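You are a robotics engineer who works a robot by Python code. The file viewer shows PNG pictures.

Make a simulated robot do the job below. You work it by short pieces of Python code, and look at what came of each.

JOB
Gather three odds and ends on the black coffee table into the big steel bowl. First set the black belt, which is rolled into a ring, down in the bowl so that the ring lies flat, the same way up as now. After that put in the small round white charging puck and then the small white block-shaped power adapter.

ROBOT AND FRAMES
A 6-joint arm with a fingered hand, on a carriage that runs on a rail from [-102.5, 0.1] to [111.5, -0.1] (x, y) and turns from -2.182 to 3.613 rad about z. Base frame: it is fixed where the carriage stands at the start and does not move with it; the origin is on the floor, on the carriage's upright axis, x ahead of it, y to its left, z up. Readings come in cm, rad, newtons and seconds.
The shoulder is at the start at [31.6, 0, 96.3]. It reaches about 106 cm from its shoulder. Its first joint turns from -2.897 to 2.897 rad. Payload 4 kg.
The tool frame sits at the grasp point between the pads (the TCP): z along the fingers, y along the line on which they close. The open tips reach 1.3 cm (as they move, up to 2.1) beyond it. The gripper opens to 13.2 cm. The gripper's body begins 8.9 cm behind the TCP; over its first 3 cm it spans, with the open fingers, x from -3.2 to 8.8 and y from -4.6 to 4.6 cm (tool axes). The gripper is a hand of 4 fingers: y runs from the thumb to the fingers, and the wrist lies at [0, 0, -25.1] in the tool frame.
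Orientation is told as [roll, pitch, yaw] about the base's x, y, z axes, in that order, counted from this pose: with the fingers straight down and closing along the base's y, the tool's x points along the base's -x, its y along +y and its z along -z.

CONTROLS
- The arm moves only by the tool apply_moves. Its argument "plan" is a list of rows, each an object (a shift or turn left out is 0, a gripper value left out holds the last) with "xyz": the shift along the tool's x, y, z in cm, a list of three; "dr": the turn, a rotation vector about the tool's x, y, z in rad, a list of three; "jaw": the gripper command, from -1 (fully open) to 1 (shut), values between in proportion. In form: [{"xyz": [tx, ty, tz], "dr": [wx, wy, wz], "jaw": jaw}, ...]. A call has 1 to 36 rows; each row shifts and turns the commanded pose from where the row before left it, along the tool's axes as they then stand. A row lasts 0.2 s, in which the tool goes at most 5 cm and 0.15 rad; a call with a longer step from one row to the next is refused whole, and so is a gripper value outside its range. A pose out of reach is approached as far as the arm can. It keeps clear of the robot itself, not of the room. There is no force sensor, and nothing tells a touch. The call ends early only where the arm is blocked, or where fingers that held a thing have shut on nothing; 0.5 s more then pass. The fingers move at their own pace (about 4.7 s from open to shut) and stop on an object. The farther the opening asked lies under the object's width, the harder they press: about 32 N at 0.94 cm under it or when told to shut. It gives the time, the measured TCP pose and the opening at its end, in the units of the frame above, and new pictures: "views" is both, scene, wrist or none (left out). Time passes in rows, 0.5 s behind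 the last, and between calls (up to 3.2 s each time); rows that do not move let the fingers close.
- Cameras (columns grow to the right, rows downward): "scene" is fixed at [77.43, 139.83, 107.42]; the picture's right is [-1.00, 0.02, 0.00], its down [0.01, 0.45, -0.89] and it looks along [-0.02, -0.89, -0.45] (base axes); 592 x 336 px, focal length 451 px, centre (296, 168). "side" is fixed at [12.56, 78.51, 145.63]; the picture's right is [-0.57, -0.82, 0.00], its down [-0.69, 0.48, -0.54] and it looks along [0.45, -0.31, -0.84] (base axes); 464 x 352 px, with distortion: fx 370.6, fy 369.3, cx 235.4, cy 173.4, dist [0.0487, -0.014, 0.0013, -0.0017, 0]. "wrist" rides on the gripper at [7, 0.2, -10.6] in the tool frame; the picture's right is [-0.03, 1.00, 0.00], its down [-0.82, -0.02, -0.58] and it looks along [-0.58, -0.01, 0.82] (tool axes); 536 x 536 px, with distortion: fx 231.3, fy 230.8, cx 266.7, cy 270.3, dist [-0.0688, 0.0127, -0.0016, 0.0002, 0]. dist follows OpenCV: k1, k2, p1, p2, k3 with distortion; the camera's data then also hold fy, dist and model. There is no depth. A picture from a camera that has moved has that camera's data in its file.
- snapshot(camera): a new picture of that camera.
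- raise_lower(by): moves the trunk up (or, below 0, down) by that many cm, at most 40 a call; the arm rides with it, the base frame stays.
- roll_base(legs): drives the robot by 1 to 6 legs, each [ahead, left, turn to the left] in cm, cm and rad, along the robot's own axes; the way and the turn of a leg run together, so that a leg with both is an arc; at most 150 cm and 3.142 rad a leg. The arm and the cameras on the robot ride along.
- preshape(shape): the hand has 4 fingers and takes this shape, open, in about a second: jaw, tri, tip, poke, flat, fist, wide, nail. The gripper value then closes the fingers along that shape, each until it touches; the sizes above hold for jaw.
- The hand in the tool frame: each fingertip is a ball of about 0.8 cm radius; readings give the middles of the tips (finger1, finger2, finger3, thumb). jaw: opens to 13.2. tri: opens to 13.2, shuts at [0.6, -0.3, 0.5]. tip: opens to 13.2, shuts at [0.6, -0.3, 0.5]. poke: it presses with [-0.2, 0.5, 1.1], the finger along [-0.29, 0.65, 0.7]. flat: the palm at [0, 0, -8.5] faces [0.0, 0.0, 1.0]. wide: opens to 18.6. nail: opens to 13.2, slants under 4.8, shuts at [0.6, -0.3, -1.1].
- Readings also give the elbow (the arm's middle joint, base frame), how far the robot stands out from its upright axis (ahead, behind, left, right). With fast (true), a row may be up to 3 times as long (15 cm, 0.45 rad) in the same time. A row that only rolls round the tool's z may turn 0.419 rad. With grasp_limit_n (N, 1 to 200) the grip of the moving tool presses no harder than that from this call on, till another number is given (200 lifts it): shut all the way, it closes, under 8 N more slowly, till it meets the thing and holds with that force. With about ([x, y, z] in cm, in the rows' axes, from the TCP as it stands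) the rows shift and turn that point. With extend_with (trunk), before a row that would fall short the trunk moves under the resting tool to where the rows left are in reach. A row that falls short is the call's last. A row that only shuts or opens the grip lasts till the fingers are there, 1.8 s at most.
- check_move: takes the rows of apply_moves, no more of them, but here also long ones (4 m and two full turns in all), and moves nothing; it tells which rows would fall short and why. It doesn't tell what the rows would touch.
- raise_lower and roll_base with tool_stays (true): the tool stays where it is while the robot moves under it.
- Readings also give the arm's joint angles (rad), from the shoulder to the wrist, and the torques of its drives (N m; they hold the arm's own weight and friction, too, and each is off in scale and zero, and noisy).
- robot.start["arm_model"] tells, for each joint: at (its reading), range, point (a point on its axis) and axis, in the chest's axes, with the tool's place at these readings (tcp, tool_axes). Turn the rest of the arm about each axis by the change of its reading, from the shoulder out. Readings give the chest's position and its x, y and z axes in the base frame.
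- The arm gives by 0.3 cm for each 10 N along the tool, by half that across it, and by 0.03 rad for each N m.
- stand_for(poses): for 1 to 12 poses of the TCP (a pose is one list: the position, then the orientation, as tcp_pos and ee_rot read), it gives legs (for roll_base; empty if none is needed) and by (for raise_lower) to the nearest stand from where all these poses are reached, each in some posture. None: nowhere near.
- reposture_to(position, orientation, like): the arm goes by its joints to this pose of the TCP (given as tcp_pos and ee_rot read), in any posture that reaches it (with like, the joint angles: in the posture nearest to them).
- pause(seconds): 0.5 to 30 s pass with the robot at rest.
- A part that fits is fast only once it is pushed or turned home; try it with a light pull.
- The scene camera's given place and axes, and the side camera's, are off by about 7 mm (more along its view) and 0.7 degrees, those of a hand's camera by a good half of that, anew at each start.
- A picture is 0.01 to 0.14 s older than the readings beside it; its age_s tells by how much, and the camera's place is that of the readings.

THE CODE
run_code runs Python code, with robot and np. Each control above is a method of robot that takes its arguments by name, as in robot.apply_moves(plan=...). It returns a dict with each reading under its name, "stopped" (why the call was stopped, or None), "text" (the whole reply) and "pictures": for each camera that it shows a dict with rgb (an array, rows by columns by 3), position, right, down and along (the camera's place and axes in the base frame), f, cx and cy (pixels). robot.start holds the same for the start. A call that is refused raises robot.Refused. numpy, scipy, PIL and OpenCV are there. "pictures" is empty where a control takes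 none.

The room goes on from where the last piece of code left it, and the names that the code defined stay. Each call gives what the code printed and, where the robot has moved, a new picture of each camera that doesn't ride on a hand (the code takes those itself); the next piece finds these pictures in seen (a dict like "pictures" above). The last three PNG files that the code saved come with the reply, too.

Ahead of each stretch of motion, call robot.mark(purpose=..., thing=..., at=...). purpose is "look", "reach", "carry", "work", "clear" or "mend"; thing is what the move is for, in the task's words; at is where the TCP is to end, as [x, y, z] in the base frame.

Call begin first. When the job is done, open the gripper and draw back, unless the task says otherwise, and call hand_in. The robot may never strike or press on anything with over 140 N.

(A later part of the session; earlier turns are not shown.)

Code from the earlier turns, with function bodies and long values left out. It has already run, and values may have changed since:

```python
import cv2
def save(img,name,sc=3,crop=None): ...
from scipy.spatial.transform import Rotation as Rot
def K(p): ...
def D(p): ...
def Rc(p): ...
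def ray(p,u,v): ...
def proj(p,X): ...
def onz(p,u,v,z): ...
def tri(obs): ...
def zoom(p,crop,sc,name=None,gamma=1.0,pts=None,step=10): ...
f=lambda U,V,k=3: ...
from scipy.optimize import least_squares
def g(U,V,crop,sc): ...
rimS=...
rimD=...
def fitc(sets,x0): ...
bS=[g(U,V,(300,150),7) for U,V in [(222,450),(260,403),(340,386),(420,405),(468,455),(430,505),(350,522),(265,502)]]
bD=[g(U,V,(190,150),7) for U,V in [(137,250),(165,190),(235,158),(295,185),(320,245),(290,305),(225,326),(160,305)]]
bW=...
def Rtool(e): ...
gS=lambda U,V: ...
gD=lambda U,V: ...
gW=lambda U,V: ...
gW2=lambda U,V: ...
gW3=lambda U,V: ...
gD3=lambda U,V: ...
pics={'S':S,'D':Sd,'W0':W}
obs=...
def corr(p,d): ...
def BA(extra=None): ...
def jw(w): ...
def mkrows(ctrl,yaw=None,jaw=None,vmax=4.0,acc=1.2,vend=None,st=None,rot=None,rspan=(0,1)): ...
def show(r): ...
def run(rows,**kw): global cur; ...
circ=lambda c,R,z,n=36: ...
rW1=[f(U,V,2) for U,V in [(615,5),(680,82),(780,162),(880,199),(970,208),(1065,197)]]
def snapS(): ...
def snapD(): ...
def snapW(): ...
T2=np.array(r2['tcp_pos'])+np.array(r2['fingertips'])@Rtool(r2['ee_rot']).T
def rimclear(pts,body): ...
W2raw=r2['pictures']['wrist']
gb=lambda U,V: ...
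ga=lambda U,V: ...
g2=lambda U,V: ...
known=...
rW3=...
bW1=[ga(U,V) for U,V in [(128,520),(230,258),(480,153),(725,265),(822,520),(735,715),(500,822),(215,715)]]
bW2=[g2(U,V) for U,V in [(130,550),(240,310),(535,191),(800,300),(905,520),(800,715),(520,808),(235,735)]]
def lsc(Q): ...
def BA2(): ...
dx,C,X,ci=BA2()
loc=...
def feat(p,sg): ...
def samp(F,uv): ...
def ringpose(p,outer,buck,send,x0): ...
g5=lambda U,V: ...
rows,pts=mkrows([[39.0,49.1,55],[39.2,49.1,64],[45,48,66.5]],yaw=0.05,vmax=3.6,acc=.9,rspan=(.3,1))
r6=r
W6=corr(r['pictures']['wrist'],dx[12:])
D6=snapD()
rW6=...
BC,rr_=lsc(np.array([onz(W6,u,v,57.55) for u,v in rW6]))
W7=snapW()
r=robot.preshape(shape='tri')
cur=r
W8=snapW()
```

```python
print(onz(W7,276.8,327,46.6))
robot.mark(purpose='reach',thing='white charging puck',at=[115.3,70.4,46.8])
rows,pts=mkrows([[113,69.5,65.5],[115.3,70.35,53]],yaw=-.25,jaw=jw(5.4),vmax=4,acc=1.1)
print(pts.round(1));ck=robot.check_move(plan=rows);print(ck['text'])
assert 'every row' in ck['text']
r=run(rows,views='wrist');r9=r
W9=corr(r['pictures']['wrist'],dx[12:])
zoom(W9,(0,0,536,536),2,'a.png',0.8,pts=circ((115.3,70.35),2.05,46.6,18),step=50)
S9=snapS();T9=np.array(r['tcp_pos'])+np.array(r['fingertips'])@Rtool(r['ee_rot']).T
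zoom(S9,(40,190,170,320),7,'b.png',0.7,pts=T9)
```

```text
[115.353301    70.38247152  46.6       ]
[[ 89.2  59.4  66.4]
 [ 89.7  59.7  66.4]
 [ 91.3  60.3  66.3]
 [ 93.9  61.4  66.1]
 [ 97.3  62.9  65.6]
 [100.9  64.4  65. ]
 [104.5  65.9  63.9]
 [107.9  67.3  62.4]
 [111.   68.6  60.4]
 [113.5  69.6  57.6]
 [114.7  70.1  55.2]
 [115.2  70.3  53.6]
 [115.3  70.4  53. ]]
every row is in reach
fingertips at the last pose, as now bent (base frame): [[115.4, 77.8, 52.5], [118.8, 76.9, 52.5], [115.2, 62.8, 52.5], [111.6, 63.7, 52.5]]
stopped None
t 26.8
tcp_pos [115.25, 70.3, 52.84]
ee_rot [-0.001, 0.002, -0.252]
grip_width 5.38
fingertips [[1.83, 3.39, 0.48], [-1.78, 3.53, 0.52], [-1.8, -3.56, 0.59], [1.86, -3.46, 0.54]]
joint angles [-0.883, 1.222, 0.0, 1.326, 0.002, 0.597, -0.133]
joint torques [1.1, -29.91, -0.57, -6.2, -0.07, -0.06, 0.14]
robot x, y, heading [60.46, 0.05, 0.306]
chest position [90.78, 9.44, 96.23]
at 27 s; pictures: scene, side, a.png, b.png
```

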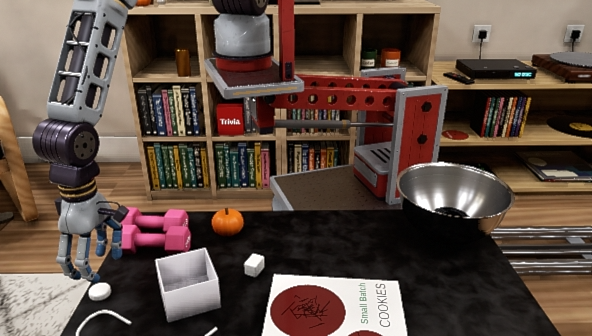

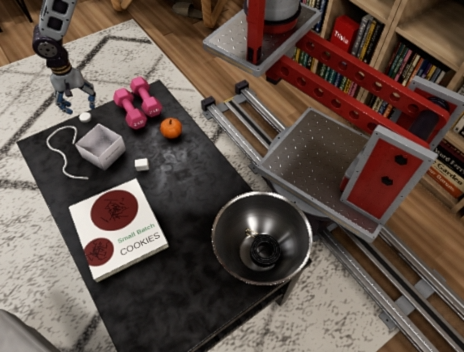

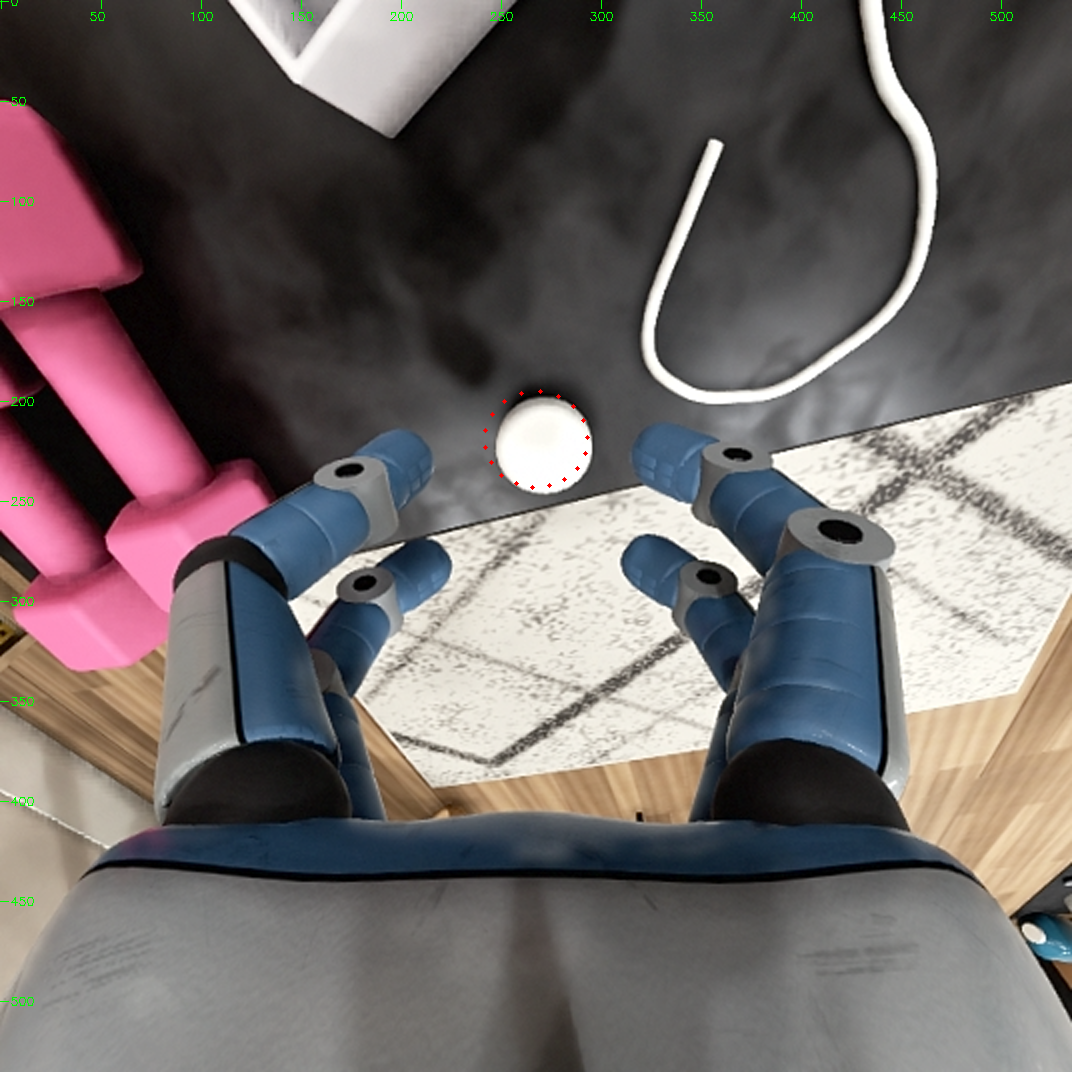

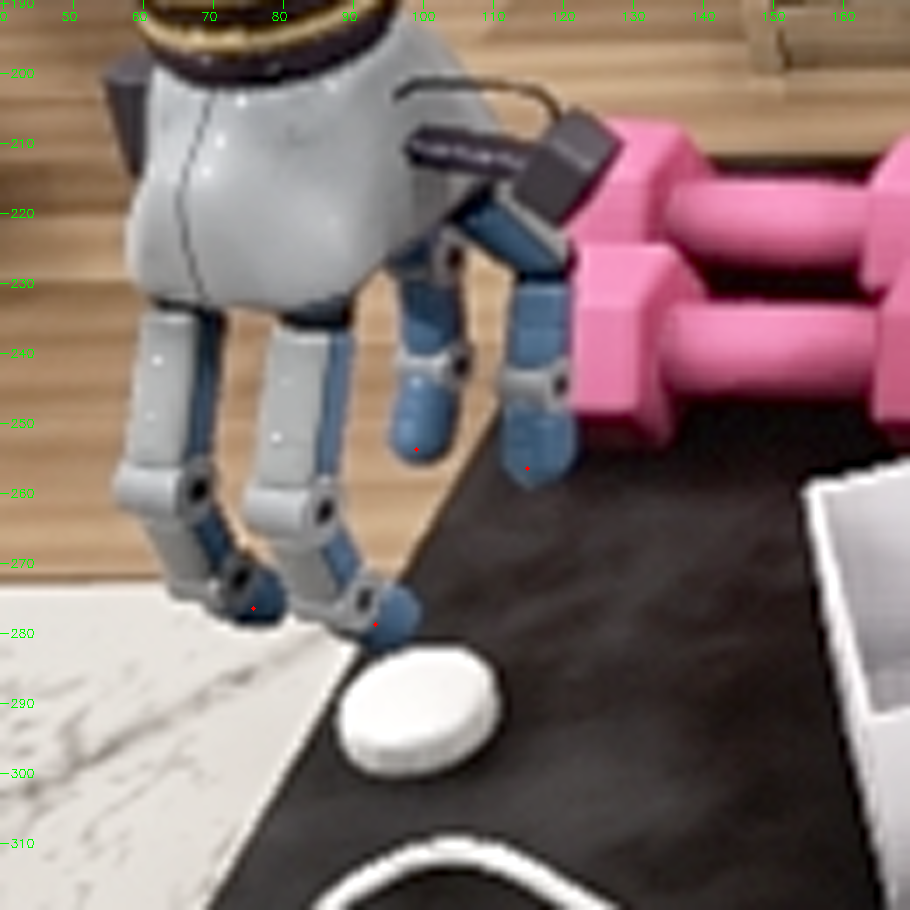

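```python
zoom(W9,(235,185,315,260),12,'a.png',1.6)
print('boxD',tri([(W9,*f(297,80,2)),(W7,291.9,305.2)]))
print('puck',tri([(W9,*f(544,449,2)),(W7,276.8,327)]))
for z in (44.9,45.3,45.7): print(z,onz(W9,*f(392,137,2),z).round(2),onz(W9,*f(716,143,2),z+.3).round(2))
def contour(p,seed,thr=130,k=6,half=45):
    u0,v0=int(seed[0])-half,int(seed[1])-half
    im=cv2.resize(p['rgb'][v0:v0+2*half,u0:u0+2*half].mean(2).astype(np.float32),None,fx=k,fy=k,interpolation=cv2.INTER_LINEAR)
    n,lab=cv2.connectedComponents((im>thr).astype(np.uint8));m=(lab==lab[half*k,half*k]).astype(np.uint8)
    c=max(cv2.findContours(m,cv2.RETR_EXTERNAL,cv2.CHAIN_APPROX_NONE)[0],key=len)[:,0]
    return (c+.5)/k-.5+[u0,v0]
c9=contour(W9,(272,224),215)[::12]
for z in (46.0,46.3,46.6): print(z,lsc(np.array([onz(W9,u,v,z) for u,v in c9])))
cS=contour(C['S'],(100,290),130,half=20)
dirs=np.array([[np.cos(a),np.sin(a)] for a in np.linspace(0,2*np.pi,24,endpoint=False)])
def puckpts(x,e=.3):
    return np.array(sum([circ(x[:2],x[2]-e+e*np.cos(b),45.3+(x[3]-e if sg>0 else e)+sg*e*np.sin(b),48) for b in np.linspace(0,np.pi/2,5) for sg in(1,-1)],[]))
for e in (.1,.3,.5):
    R=least_squares(lambda x:(proj(C['S'],puckpts(x,e))@dirs.T).max(0)-(cS@dirs.T).max(0),[115.6,70.4,2,1.3]);print(e,R.x.round(2),R.cost)
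```

```text
boxD (array([104.4 ,  68.57,  51.7 ]), [0.07, 0.07])
puck (array([115.86,  70.56,  46.16]), [0.03, 0.03])
44.9 [104.53  68.58  44.9 ] [107.55  78.51  45.2 ]
45.3 [104.61  68.66  45.3 ] [107.56  78.38  45.6 ]
45.7 [104.69  68.74  45.7 ] [107.58  78.25  46.  ]
46.0 (array([116.06583743,  70.51996982]), np.float64(1.9312117864918086))
46.3 (array([115.93432605,  70.55121452]), np.float64(1.8989206275668233))
46.6 (array([115.80281467,  70.58245923]), np.float64(1.8666294686495264))
0.1 [116.06  69.87   2.01   1.01] 0.48678809346471197
0.3 [116.    69.99   2.02   1.22] 0.47419504951460967
0.5 [115.93  70.1    2.04   1.42] 0.5014362701254023
at 27 s; pictures: a.png
```

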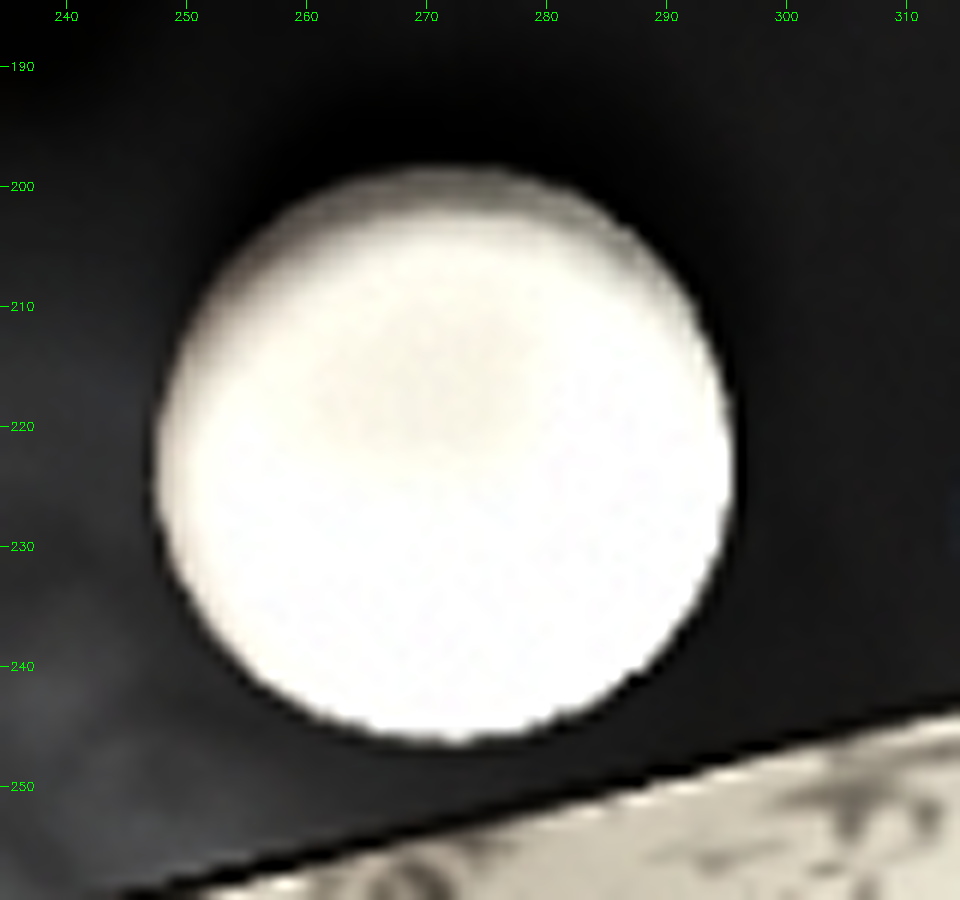

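```python
def uncorr(p,d):
    q=dict(p);R=Rot.from_rotvec(d[3:]).as_matrix().T@Rc(p);q['position']=np.array(p['position'])-R.T@d[:3];q['right'],q['down'],q['along']=R;return q
dx_old=dx.copy()
pics.update({'W6':r6['pictures']['wrist'],'W7':uncorr(W7,dx[12:]),'W9':r9['pictures']['wrist']})
zoom(W7,(270,210,390,340),8,'a.png',1.0)
zoom(W9,(130,20,380,100),6,'b.png',1.0)
zoom(W6,(240,335,390,415),8,'c.png',1.0)
```

```text
at 27 s; pictures: a.png, b.png, c.png
```

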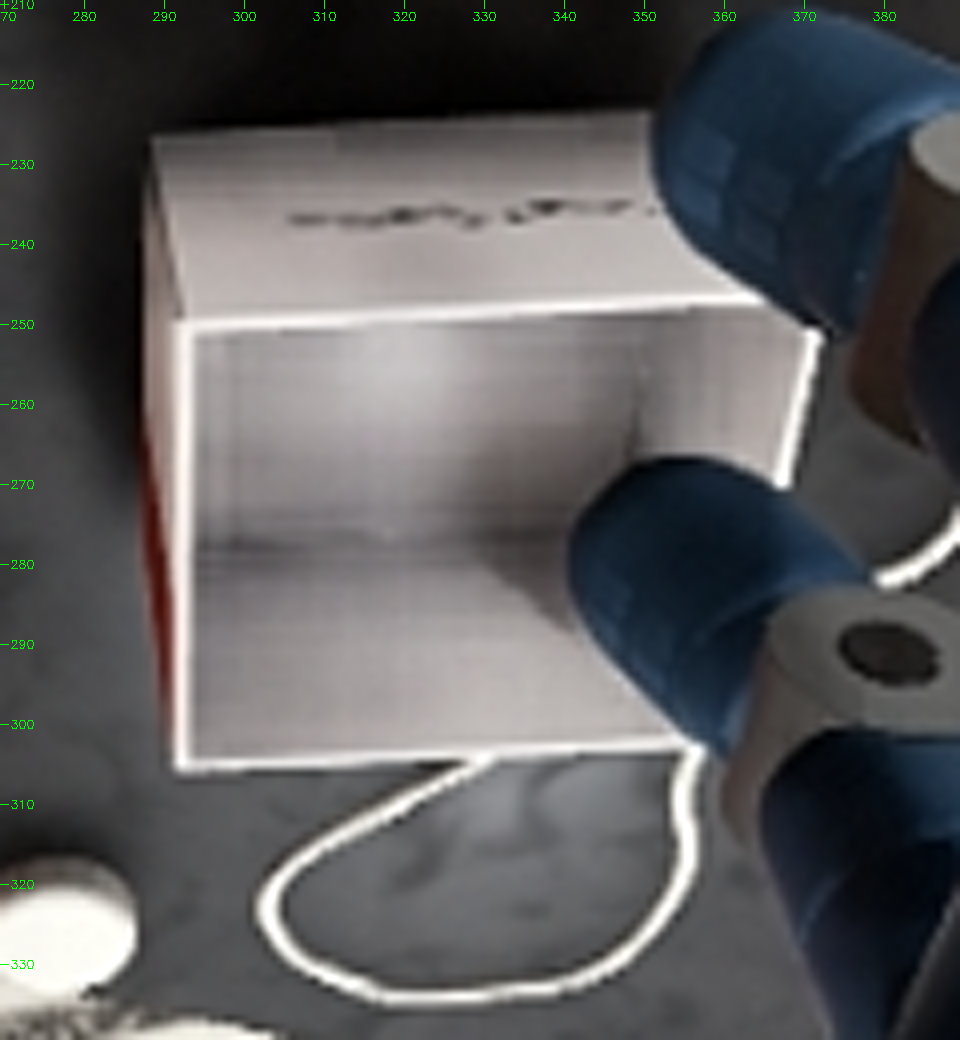

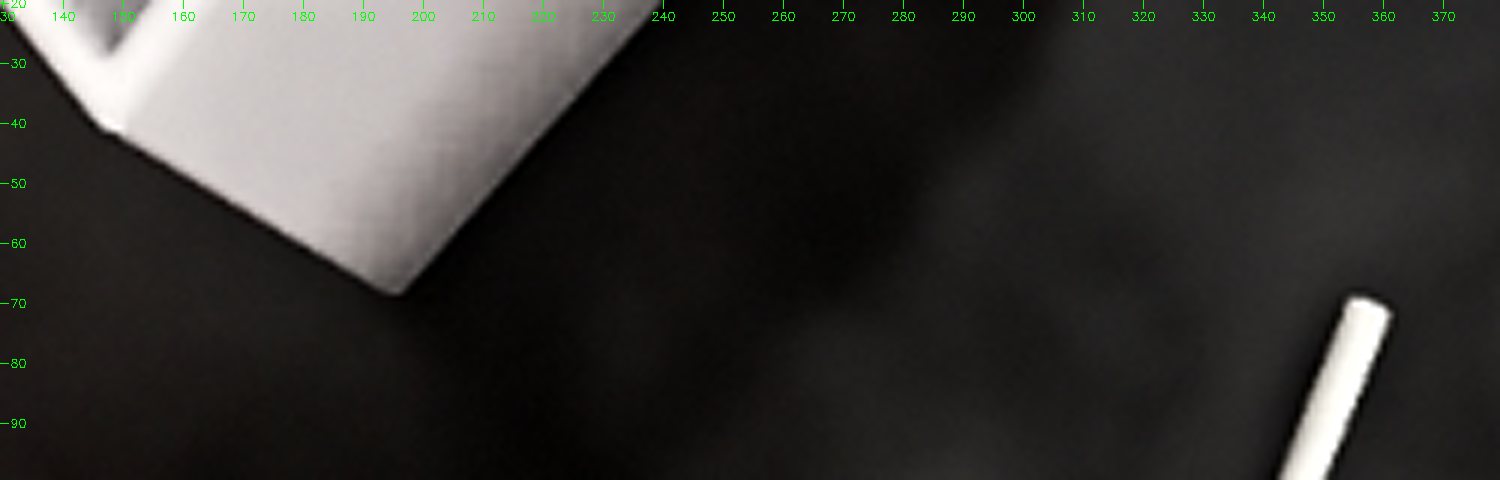

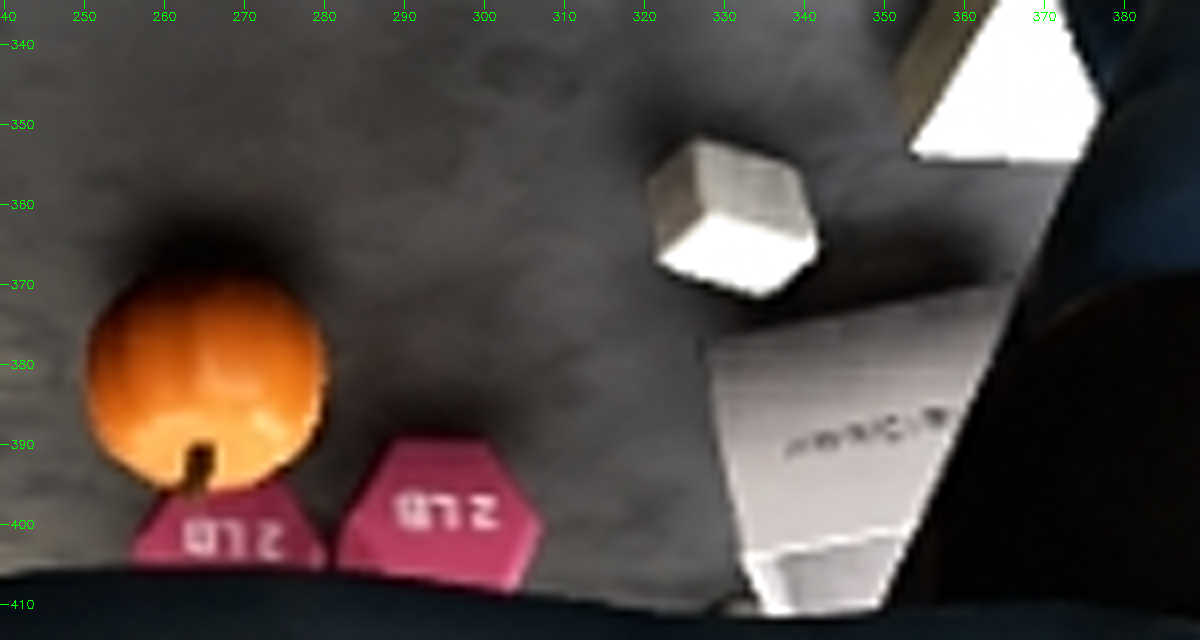

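```python
g7=lambda U,V:g(U,V,(270,210),8);g7a=lambda U,V:g(U,V,(270,120),10);g9=lambda U,V:g(U,V,(130,20),6);g6=lambda U,V:g(U,V,(240,335),8)
for n,uv in {'boxA':g7(181,323),'boxD':g7(180,768),'boxAb':g7(151,135),'ad1':g7a(219,398),'ad2':g7a(390,214),'ad3':g7a(598,462),'ad4':g7a(427,628),'book1':g7a(880,175),'puck':(276.8,327.2),'stem':f(324,380,2),'bolt':f(217,152,2),'yel':f(138,416,2)}.items(): obs[n]['W7']=uv
for n,uv in {'ad1':g6(654,260),'ad2':g6(711,210),'ad3':g6(821,240),'ad4':g6(764,299),'book1':g6(909,153),'boxAb':g6(704,343),'boxA':g6(750,556),'stem':g6(196,490)}.items(): obs[n]['W6']=uv
obs['boxD']['W9']=g9(108,120);obs['cordend2']['W9']=g9(1368,312);obs['puck']['W9']=(271.8,224.2)
gs9=lambda U,V:g(U,V,(40,190),7)
known9=[(T9[0],gs9(388,616)),(T9[1],gs9(258,598)),(T9[2],gs9(422,436)),(T9[3],gs9(538,457))]
wn=[c for c in pics if c[0]=='W']
def BA3():
    names=list(obs);X0=np.array([X[n] for n in names]);nb=26+4+6*len(wn)
    def odo(x,P): 
        c=np.array([60.4,0,0]);return Rot.from_rotvec([0,0,x[29]]).apply(P-c)+c+x[26:29]
    def cams(x):
        Cc={c:corr(p,x[{'S':0,'D':6,'W':12}[c[0]]:][:6]+(x[30+6*wn.index(c):][:6] if c in wn else 0)) for c,p in pics.items()}
        for c in ('W7','W9'):
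            q=Cc[c];q['position']=odo(x,q['position']);q['right'],q['down'],q['along']=Rot.from_rotvec([0,0,x[29]]).apply(Rc(q))
        return Cc
    sig=np.array([.5,.5,.9,.008,.008,.008]*2+[.3,.3,.5,.006,.006,.006])
    def r(x):
        C=cams(x);X=dict(zip(names,x[nb:].reshape(-1,3)));o=list(x[:18]/sig)+list(x[26:nb]/np.array([.3,.2,.08,.003]+([.08]*3+[.002]*3)*len(wn)))
        for n in names:
            for c,uv in obs[n].items(): o+=list((proj(C[c],X[n])[0]-uv)/(0.9 if c[0]=='W' else .5))
        for c,Y,uv in known: o+=list((proj(C[c],Y)[0]-uv)/.8)
        for Y,uv in known9: o+=list((proj(C['S'],odo(x,Y))[0]-uv)/1.)
        for grp in (['boxA','boxB','boxC','boxD'],['boxBb','boxAb','tc'],['ad1','ad2','ad3','ad4'],['book1','book2'],['cordend','cordend2']):
            z=np.array([X[n][2] for n in grp]);o+=list((z-z.mean())/.08)
        o+=list((proj(C['W9'],np.r_[X['boxD'][:2],X['boxAb'][2]])[0]-g9(393,290))/1.2)
        b=x[18:22];e=x[22:26]
        for c,pp,cc,sg in [('S',rimS,b,.3),('D',rimD,b,.2),('W1',rW1,b,.12),('W3',rW3,b,.12),('S',bS,e,.2),('D',bD,e,.25),('W0',bW,e,.15),('W1',bW1,e,.12),('W2',bW2,np.r_[T2.mean(0)[:2],e[2:]],.15)]:
            for u,v in pp:o.append((np.linalg.norm(onz(C[c],u,v,cc[2])[:2]-cc[:2])-cc[3])/sg)
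        return np.array(o)
    R=least_squares(r,np.r_[dx,ci,np.zeros(nb-26),X0.ravel()],loss='soft_l1',x_scale='jac',max_nfev=25)
    print('cost',R.cost,len(R.fun));print(R.x[:18].reshape(3,6).round(3));print(R.x[18:30].round(3));print(R.x[30:nb].reshape(-1,6).round(3))
    return R.x,cams(R.x),dict(zip(names,R.x[nb:].reshape(-1,3))),odo
np.set_printoptions(suppress=True)
xx,C3,X3,odo=BA3()
for n in X3: print(n,X3[n].round(2),(2*X3[n]-odo(xx,X3[n])).round(2))
```

```text
cost 47.320074917001875 378
[[-0.283 -0.599 -0.775  0.002  0.005  0.   ]
 [ 0.253 -0.119 -0.778 -0.004 -0.008 -0.002]
 [-0.005 -0.096 -0.472  0.     0.004 -0.002]]
[40.342 49.933 57.525 13.059 63.523 46.885 48.396  4.248  0.054 -0.089
  0.083  0.   ]
[[-0.004 -0.011  0.009 -0.     0.     0.001]
 [ 0.053  0.013  0.068 -0.001 -0.    -0.   ]
 [ 0.031 -0.104 -0.032 -0.    -0.     0.   ]
 [-0.016 -0.019 -0.022 -0.    -0.    -0.   ]
 [-0.038  0.019 -0.003  0.001  0.001 -0.001]
 [-0.006  0.103  0.024  0.002 -0.     0.   ]
 [-0.014 -0.009 -0.044 -0.    -0.     0.   ]]
boxA [95.42 64.8  52.13] [95.37 64.88 52.04]
boxB [91.5  74.22 52.1 ] [91.46 74.31 52.02]
boxC [100.58  77.94  52.12] [100.53  78.02  52.04]
boxD [104.53  68.47  52.12] [104.48  68.55  52.03]
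boxBb [91.45 74.34 45.18] [91.4  74.43 45.09]
boxAb [95.37 64.88 45.16] [95.32 64.96 45.08]
cordend [91.43 79.83 45.39] [91.39 79.91 45.3 ]
cordend2 [107.56  78.39  45.33] [107.51  78.47  45.24]
ad1 [85.95 61.25 47.99] [85.9  61.34 47.91]
ad2 [83.5  62.33 47.96] [83.46 62.42 47.88]
ad3 [85.19 65.91 47.95] [85.15 65.99 47.86]
ad4 [87.69 64.82 47.98] [87.64 64.91 47.89]
book1 [81.32 67.63 47.58] [81.28 67.71 47.5 ]
book2 [56.43 70.27 47.59] [56.38 70.36 47.5 ]
stem [93.13 48.01 51.14] [93.08 48.09 51.06]
puck [115.87  70.43  46.45] [115.83  70.51  46.36]
tc [118.99  39.26  45.16] [118.94  39.34  45.08]
bolt [87.35 14.33  0.91] [87.3  14.42  0.83]
yel [129.87  -0.2    2.24] [129.82  -0.12   2.16]
buckle [71.21 46.31 48.59] [71.17 46.4  48.51]
at 27 s; pictures: none, as the robot has not moved
```

```python
dx=xx[:18].copy();X=X3
robot.mark(purpose='reach',thing='white charging puck',at=[115.85,70.52,46.4])
rows,pts=mkrows([[115.8,70.5,50.5],[115.8,70.5,46.35]],vmax=2.2,acc=.9,vend=.4)
rows+=[{'jaw':1}]
r=run(rows,views='wrist',grasp_limit_n=9);r10=r
W10=corr(r['pictures']['wrist'],dx[12:])
zoom(W10,(100,130,436,400),3,'a.png',1,pts=circ((115.85,70.52),1.93,46.1,18),step=50)
tips=lambda r:np.array(r['tcp_pos'])+np.array(r['fingertips'])@Rtool(r['ee_rot']).T
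zoom(snapS(),(40,220,170,330),8,'b.png',0.7,pts=tips(r))
```

```text
stopped None
t 30.3
tcp_pos [115.86, 70.4, 46.45]
ee_rot [-0.001, 0.002, -0.252]
grip_width 1.87
fingertips [[1.81, 1.59, 0.42], [-1.84, 1.75, 0.54], [-1.69, -1.75, 0.49], [1.86, -1.49, 0.33]]
joint angles [-0.876, 1.363, 0.0, 1.208, 0.002, 0.572, -0.14]
joint torques [1.47, -29.8, -0.52, -6.12, -0.01, -0.08, 0.07]
robot x, y, heading [60.46, 0.05, 0.306]
chest position [90.78, 9.45, 96.23]
at 30 s; pictures: scene, side, a.png, b.png
```

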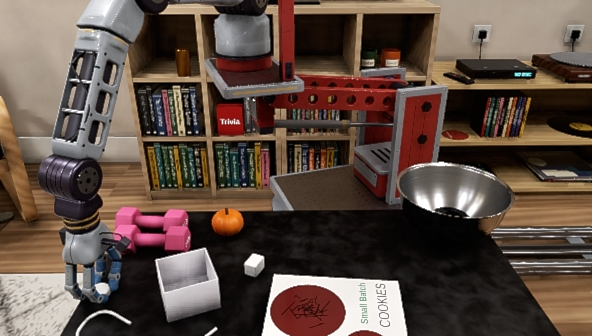

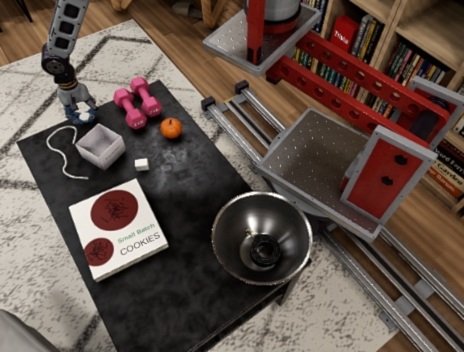

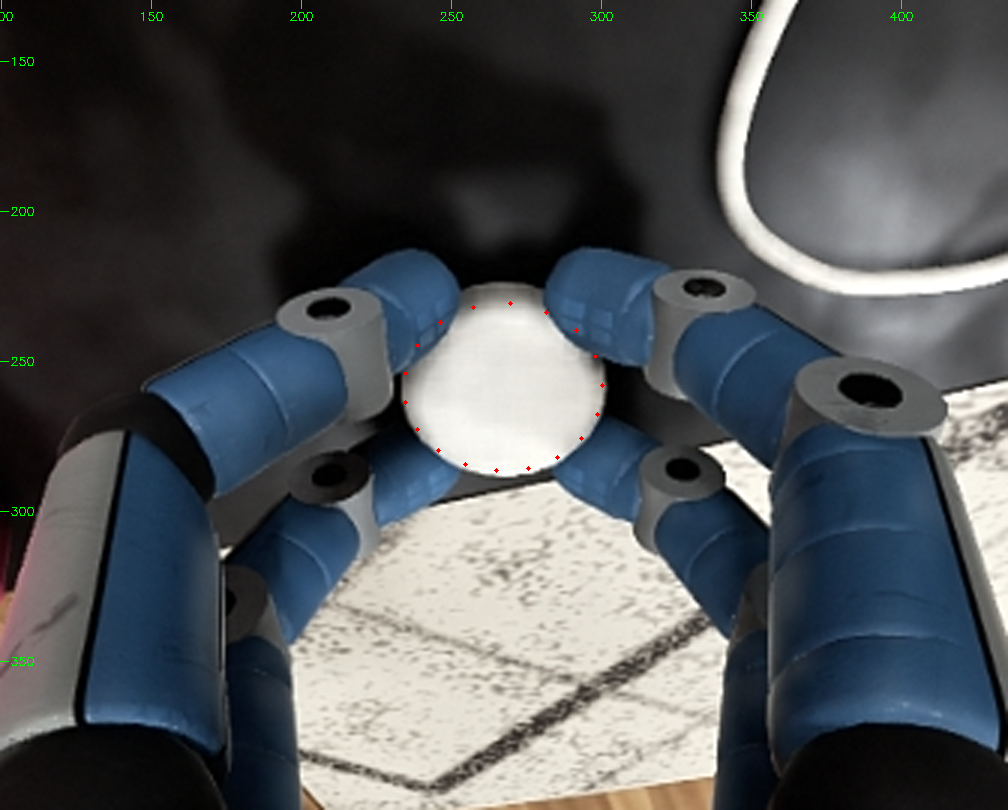

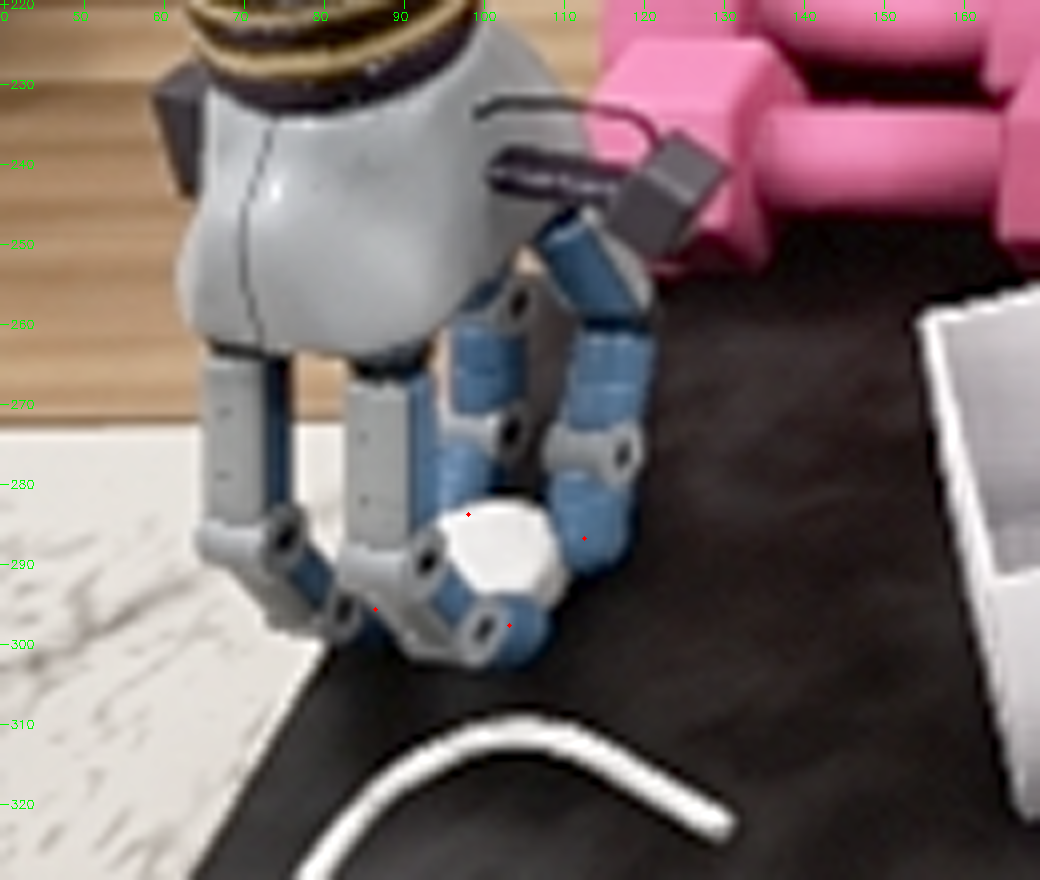

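```python
def intool(p,r,u,v,x):
    o,d=ray(p,u,v);R=Rtool(r['ee_rot']);o=R.T@(o-r['tcp_pos']);d=R.T@d;return (o+d*(x-o[0])/d[0]).round(2)
g10=lambda U,V:g(U,V,(100,130),3)
print('w1.9',[intool(W10,r10,*g10(*uv),x) for uv,x in [((705,287),2.8),((870,390),2.85),((328,307),2.8),((683,468),-.8),((329,476),-.8),((222,600),-.75)]])
W9=corr(r9['pictures']['wrist'],dx[12:])
print('w5.4',[intool(W9,r9,*f(*uv,2),x) for uv,x in [((737,454),2.8),((840,532),2.85),((348,470),2.8)]])
W6=corr(r6['pictures']['wrist'],dx[12:])
print(lsc(np.array([onz(W6,u,v,57.5) for u,v in rW6])),onz(W6,*f(568,270,2),45.45))
o6=[f(U,V,2) for U,V in [(477,245),(500,178),(560,147),(618,175),(638,235),(615,298),(560,328),(500,305)]]
W2=corr(W2raw,dx[12:]);Q=np.array([onz(W2,u,v,48.4) for u,v in bW2]);c2,R2=lsc(Q);c2=np.r_[c2,48.4]
ref=samp(feat(W2,1.0),proj(W2,loc+c2));bk=onz(W2,*g2(328,965),48.45)-c2; se=onz(W2,*g2(388,820),48.4)-c2
x6=ringpose(W6,o6,f(566,390,2),f(561,333,2),[38.7,49,49.2,0,0,.1])
print(x6[:3]+Rot.from_rotvec(x6[3:]).apply(bk))
```

```text
w1.9 [array([ 2.8 ,  3.36, -0.96]), array([ 2.85,  4.61, -4.08]), array([ 2.8 , -2.48, -1.37]), array([-0.8 ,  3.44, -1.02]), array([-0.8 , -3.15, -1.06]), array([-0.75, -4.18, -4.07])]
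w5.4 [array([ 2.8 ,  4.73, -1.4 ]), array([ 2.85,  5.35, -4.69]), array([ 2.8 , -4.14, -1.75])]
(array([40.21502984, 50.12050873]), np.float64(13.057552816605117)) [40.20499206 50.1357776  45.45      ]
[38.812 49.305 49.454 -0.095  0.101  0.118] tilt 8.0 [0.095 0.1   0.99 ]
[38.703 49.211 48.965  0.049 -0.143  0.124] tilt 8.6 [-0.139 -0.057  0.989]
rms 0.3781667307810297
[46.31530908 50.09479812 50.13556979]
at 30 s; pictures: none, as the robot has not moved
```

```python
from scipy.optimize import minimize
BC=np.array([40.17,50.2]);ZF=45.4;RC=np.array([38.7,49.3])
prof=np.array([[0,0],[5.5,0],[6.55,.95],[7.55,1.95],[8.55,2.95],[9.35,3.9],[9.95,4.9],[10.7,6.8],[11.3,8.8],[12.0,12.1],[13.05,12.1]])
def dbowl(Q):
    q=np.c_[np.linalg.norm(Q[:,:2]-BC,axis=1),Q[:,2]-ZF];a=prof[:-1];b=prof[1:]-a
    t=np.clip(((q[:,None]-a)*b).sum(2)/(b*b).sum(1),0,1);d=np.linalg.norm(q[:,None]-a-t[...,None]*b,axis=2).min(1)
    return d*np.where((q[:,1]<np.interp(q[:,0],prof[:,0],prof[:,1]))&(q[:,0]<13),-1,1)
def dring(Q):
    a=np.linalg.norm(Q[:,:2]-RC,axis=1)-4.25;b=Q[:,2]-49.2
    d=np.hypot(np.maximum(a,0),np.maximum(b,0))+np.minimum(np.maximum(a,b),0)
    p0=np.array([43.3,48.7]);e=np.array([3.1,1.5]);t=np.clip((Q[:,:2]-p0)@e/(e@e),0,1)
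    return np.minimum(d,np.hypot(np.linalg.norm(Q[:,:2]-p0-t[:,None]*e,axis=1),np.maximum(Q[:,2]-49.8,0))-.2)
def handsph(w):
    k=(w-1.9)/3.5;J=np.array([[w/2+.75,.5,.85],[3.4+1.35*k,-1-.4*k,1.05],[4.6+.75*k,-4.1-.6*k,1.15],[3.5,-8.5,1.2],[3.5,-12,1.5]])
    o=[]
    for sx in(-1.8,1.8):
        for sy in(-1,1):
            for i in range(4):
                for t in(0,.5): j=J[i]*(1-t)+J[i+1]*t;o.append([sx,sy*j[0],j[1],j[2]])
    o.append([7.3,.2,-11,1.9]);return np.array(o)
pk=np.array([c+[.3] for z in(1.1,.5) for c in circ((0,0),1.63,z,16)])
def place(objs,cen,ws,x0,tiltmax,mh=.3,mo=.15,wy=0,y0=0):
    H=np.vstack([handsph(w) for w in ws]);H[:,3]+=mh;O=objs.copy();O[:,3]+=mo;A=np.vstack([H,O])
    def con(x):
        R=Rtool(x[3:]);Q=x[:3]+A[:,:3]@R.T
        return np.r_[dbowl(Q)-A[:,3],dring(Q)-A[:,3],(-R[2,2]-np.cos(tiltmax))*20]
    R=minimize(lambda x:(x[:3]+Rtool(x[3:])@cen)[2]+wy*(x[5]-y0)**2,x0,constraints={'type':'ineq','fun':con},method='SLSQP',options={'maxiter':200})
    x=R.x;c=x[:3]+Rtool(x[3:])@cen
    return x,c,con(x).min()
for tm in (.02,.25,.45):
  for ph,yw in [(1.0,1.0),(1.3,1.3),(1.3,-.25),(1.,-.5),(-1,-1),(-1,.5)]:
    x,c,m=place(pk,np.array([0,0,.8]),(1.9,3.4),[*(BC+6*np.array([np.cos(ph),np.sin(ph)])),51,0,0,yw],tm)
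    print(tm,ph,yw,x.round(2),'h',(c[2]-ZF).round(2),'r',np.linalg.norm(c[:2]-BC).round(2),'dring',np.linalg.norm(c[:2]-RC).round(2),round(m,2))
```

```text
0.02 1.0 1.0 [42.92 54.78 49.62  0.01 -0.01  0.92] h 3.42 r 5.36 dring 6.93 -0.0
0.02 1.3 1.3 [42.92 54.78 49.62  0.01 -0.01  0.92] h 3.42 r 5.36 dring 6.93 -0.0
0.02 1.3 -0.25 [41.56 54.79 50.79 -0.02  0.01 -0.32] h 4.59 r 4.78 dring 6.18 -0.0
0.02 1.0 -0.5 [42.94 54.07 50.79 -0.02  0.01 -0.59] h 4.59 r 4.75 dring 6.37 -0.0
0.02 -1 -1 [43.97 45.08 50.69 -0.02  0.01 -0.92] h 4.49 r 6.37 dring 6.74 -0.0
0.02 -1 0.5 [42.56 45.96 50.8   0.01  0.01 -0.26] h 4.6 r 4.85 dring 5.09 -0.0
0.25 1.0 1.0 [42.09 55.16 49.09  0.11 -0.23  1.04] h 2.91 r 5.51 dring 6.95 -0.0
0.25 1.3 1.3 [42.09 55.16 49.09  0.11 -0.23  1.04] h 2.91 r 5.51 dring 6.95 -0.0
0.25 1.3 -0.25 [44.73 53.32 50.71  0.18  0.01 -0.98] h 4.52 r 5.67 dring 7.39 -0.0
0.25 1.0 -0.5 [44.73 53.32 50.71  0.18  0.01 -0.98] h 4.52 r 5.67 dring 7.39 -0.0
0.25 -1 -1 [42.43 44.75 50.42 -0.06  0.19 -1.13] h 4.24 r 5.75 dring 5.72 -0.0
0.25 -1 0.5 [ 2.01715260e+08  6.32499837e+07 -3.34060177e+14  1.64224995e+09
 -4.56873215e+10 -2.48097736e+07] h -334060177008001.8 r 211399110.76 dring 211399112.44 -33.97
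0.45 1.0 1.0 [41.28 55.39 48.69  0.12 -0.43  1.13] h 2.57 r 5.66 dring 6.96 -0.0
0.45 1.3 1.3 [41.28 55.39 48.69  0.12 -0.43  1.13] h 2.57 r 5.66 dring 6.96 -0.0
0.45 1.3 -0.25 [44.73 53.32 50.71  0.18  0.01 -0.98] h 4.52 r 5.67 dring 7.39 -0.0
0.45 1.0 -0.5 [44.73 53.32 50.71  0.18  0.01 -0.98] h 4.52 r 5.67 dring 7.39 -0.0
0.45 -1 -1 [42.43 44.75 50.42 -0.06  0.19 -1.13] h 4.24 r 5.75 dring 5.72 -0.0
0.45 -1 0.5 [ 2.30341771e+14  7.05061578e+13 -1.59322967e+13  3.88816414e+12
  1.19575342e+13 -2.95016394e+13] h -15932296729420.23 r 240890949603311.8 dring 240890949603313.47 0.54
at 30 s; pictures: none, as the robot has not moved
```

```python
xp=np.array([41.3,55.4,48.7,0.12,-0.41,1.13]);Rp=Rtool(xp[3:])
pre=xp[:3]-Rp[:,2]*5+[0,0,1]
rows,pts=mkrows([[115.86,70.4,58],[104,67.5,65],[55,55.5,67.5],[pre[0],pre[1],66],pre],rot=xp[3:],vmax=4.7,acc=.6,vend=.9,rspan=(.1,.92))
def sim(rows,st=None):
    st=st or cur;p=np.array(st['tcp_pos'],float);R=Rtool(st['ee_rot']);o=[(p,R)]
    for w in rows:
        p=p+R@np.array(w.get('xyz',[0,0,0]));R=R@Rot.from_rotvec(w.get('dr',[0,0,0])).as_matrix();o.append((p,R))
    return o
def dbox(Q): return np.hypot(np.maximum(np.linalg.norm(Q[:,:2]-[98,71.4],axis=1)-7.2,0),np.maximum(Q[:,2]-52.2,0))
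H=handsph(1.9)
for p,R in sim(rows):
    Q=p+H[:,:3]@R.T;print(p.round(1),(dbowl(Q)-H[:,3]).min().round(1),(dbox(Q)-H[:,3]).min().round(1))
print(len(rows));ck=robot.check_move(plan=rows);print(ck['text'])
```

```text
[115.9  70.4  46.4] 57.2 4.5
[115.9  70.4  46.8] 57.2 4.9
[115.8  70.4  47.8] 57.2 5.7
[115.8  70.4  49.4] 57.2 7.0
[115.5  70.3  51.5] 57.1 7.2
[115.   70.2  54.2] 56.8 7.1
[113.8  69.9  57.3] 55.9 7.3
[111.4  69.3  60.4] 53.7 8.1
[107.5  68.4  62.6] 50.0 9.0
[103.1  67.3  63.8] 45.6 10.0
[98.6 66.2 64.5] 41.2 10.7
[94.1 65.1 65.1] 36.9 11.5
[89.6 64.  65.6] 32.8 12.5
[85.  62.9 65.9] 28.9 14.2
[80.5 61.7 66.2] 25.2 16.8
[75.9 60.6 66.4] 22.0 19.9
[71.4 59.5 66.6] 18.5 23.5
[66.8 58.4 66.8] 14.5 27.4
[62.2 57.4 66.9] 10.9 31.5
[57.6 56.3 67. ] 8.5 35.6
[53.1 55.4 67. ] 7.4 39.6
[48.5 54.5 66.8] 7.6 43.7
[44.2 53.9 65.1] 7.8 47.0
[42.  53.5 61.7] 6.5 48.2
[41.3 53.4 58.6] 5.6 48.3
[41.1 53.4 56.2] 5.2 48.2
[41.  53.4 54.8] 4.2 48.1
[41.  53.4 54.3] 3.8 48.0
27
would fall short: row 14, 15, 16, 17, 18, 19, 20, 21, 25, 26, 27 (row 14: the arm would meet the robot's body; short by 2.4 cm and 0.035 rad; another posture of the arm reaches the last pose; with extend_with the robot looks for a place from which the rows are in reach)
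fingertips at the last pose, as now bent (base frame): [[38.9, 52.5, 53.2], [40.2, 55.6, 54.6], [43.3, 54.3, 54.2], [41.7, 51.3, 52.8]]
at 30 s; pictures: scene, side
```

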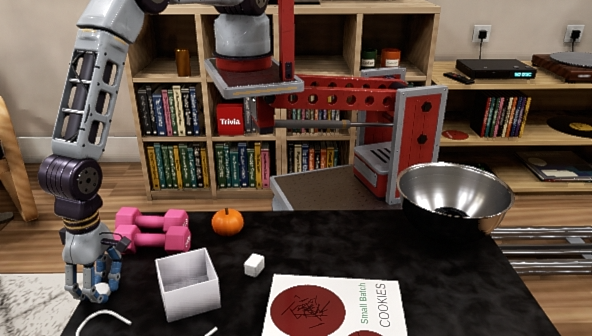

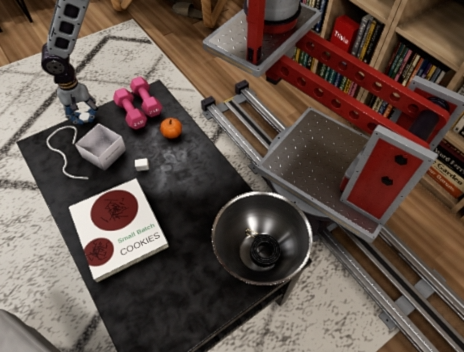

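```python
sh=np.array(cur['chest position']);hd=.306
def rowsto(poses,st=None):
    st=st or cur;p=np.array(st['tcp_pos'],float);R=Rtool(st['ee_rot']);o=[]
    for q in poses:
        R1=Rtool(q[3:]);o.append({'xyz':(R.T@(np.array(q[:3])-p)).tolist(),'dr':Rot.from_matrix(R.T@R1).as_rotvec().tolist()});p=np.array(q[:3],float);R=R1
    return o
for rad in (45,55,68):
    az=np.arange(70,131,5)
    poses=[[115.86,70.4,65,0,0,-.25]]+[[sh[0]+rad*np.cos(hd+np.radians(a)),sh[1]+rad*np.sin(hd+np.radians(a)),65,0,0,.3] for a in az]
    print(rad,dict(zip(range(2,20),az.tolist())));print(robot.check_move(plan=rowsto(poses))['text'].split('\n')[0])
zoom(snapD(),(180,0,464,200),4,'a.png')
```

```text
45 {2: 70, 3: 75, 4: 80, 5: 85, 6: 90, 7: 95, 8: 100, 9: 105, 10: 110, 11: 115, 12: 120, 13: 125, 14: 130}
would fall short: row 5, 6, 7, 8, 9, 10, 11, 12, 13, 14 (row 5: the arm would meet the robot's body; short by 2.6 cm and 0.0 rad; the last pose is in reach with the trunk moved by 5.0 cm; with extend_with the robot looks for a place from which the rows are in reach)
55 {2: 70, 3: 75, 4: 80, 5: 85, 6: 90, 7: 95, 8: 100, 9: 105, 10: 110, 11: 115, 12: 120, 13: 125, 14: 130}
would fall short: row 7, 8, 9, 10, 11, 12, 13, 14 (row 7: the arm would meet the robot's body; short by 2.9 cm and 0.0 rad; another posture of the arm reaches the last pose; with extend_with the robot looks for a place from which the rows are in reach)
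68 {2: 70, 3: 75, 4: 80, 5: 85, 6: 90, 7: 95, 8: 100, 9: 105, 10: 110, 11: 115, 12: 120, 13: 125, 14: 130}
would fall short: row 7, 8, 9, 10, 11, 12, 13, 14 (row 7: the arm would meet the robot's body; short by 2.2 cm and 0.0 rad; another posture of the arm reaches the last pose; with extend_with the robot looks for a place from which the rows are in reach)
at 30 s; pictures: scene, side, a.png
```

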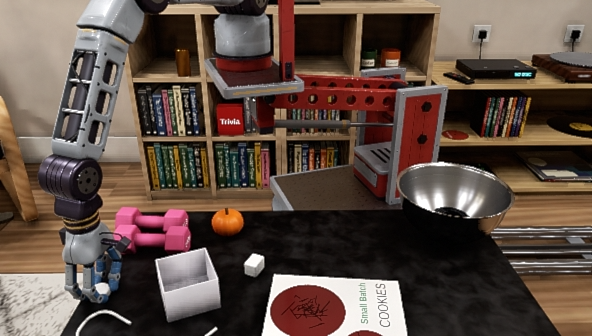

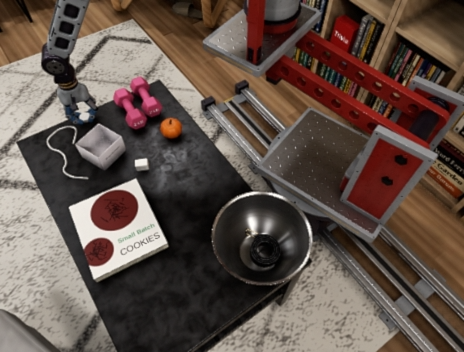

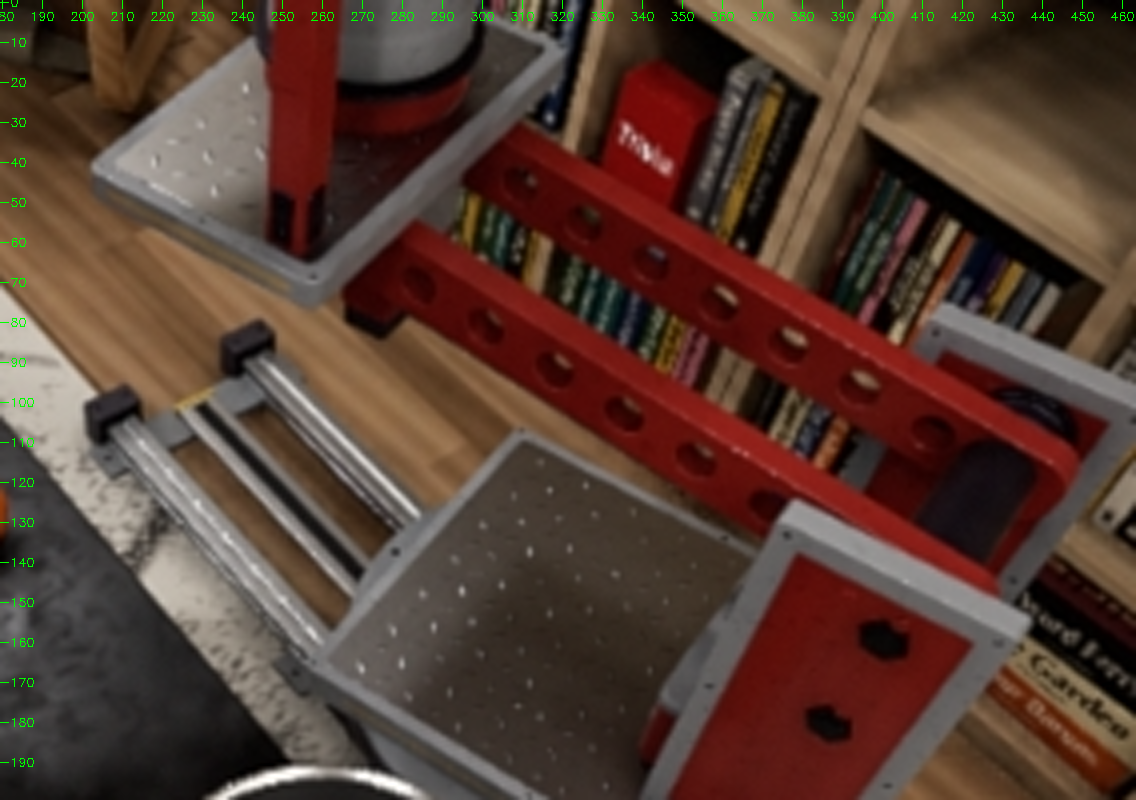

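```python
robot.mark(purpose='carry',thing='white charging puck',at=[42.9,54.8,49.6])
rows,pts=mkrows([[115.86,70.4,53],[115.8,70.3,62.5],[109,67.5,64]],yaw=0.05,vmax=3.6,acc=.6,vend=.9,rspan=(.25,1))
ck=robot.check_move(plan=rows);print(ck['text']);assert 'every row' in ck['text']
r=run(rows,views='wrist');r11=r
W11=corr(r['pictures']['wrist'],dx[12:])
zoom(W11,(100,130,436,400),3,'a.png',1,step=50)
zoom(snapS(),(40,130,190,260),7,'b.png',0.8)
# reach test of the next stand, expressed relative to the present one
def rel(q,s_,h_):
    b=cur['robot x, y, heading'];d=b[2]-h_;p=Rot.from_rotvec([0,0,d]).apply(np.array(q[:3])-[s_,0,0])+[b[0],0,0];return [*p,q[3],q[4],q[5]+d]
test=[[55,58,65,0,0,.5],[42.9,54.8,65,0,0,.92],[42.9,54.8,49.6,0,0,.92],[42.9,54.8,65,0,0,.92],[85.5,63.6,62,0,0,1.12],[85.5,63.6,47,0,0,1.12],[85.5,63.6,62,0,0,1.12],[39,55,64,0,0,1.6],[39,55,50,0,0,1.6]]
for s_,h_ in [(13,.2),(10,.2),(10,.25),(9,.306)]:
    print(s_,h_,robot.check_move(plan=rowsto([rel(q,s_,h_) for q in test]))['text'].split('\n')[0])
```

```text
every row is in reach
fingertips at the last pose, as now bent (base frame): [[107.1, 69.1, 63.6], [110.7, 69.3, 63.5], [110.8, 66.0, 63.5], [107.1, 66.0, 63.6]]
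stopped None
t 33.0
tcp_pos [108.97, 67.38, 64.07]
ee_rot [0.0, 0.001, 0.056]
grip_width 1.87
fingertips [[1.81, 1.59, 0.42], [-1.84, 1.75, 0.54], [-1.69, -1.75, 0.49], [1.86, -1.49, 0.33]]
joint angles [-0.962, 0.935, 0.0, 1.616, 0.005, 0.592, -0.363]
joint torques [1.82, -26.05, -0.35, -6.79, -0.02, 0.08, 0.06]
robot x, y, heading [60.46, 0.05, 0.306]
chest position [90.78, 9.45, 96.23]
13 0.2 every row is in reach
10 0.2 every row is in reach
10 0.25 every row is in reach
9 0.306 every row is in reach
at 33 s; pictures: scene, side, a.png, b.png
```

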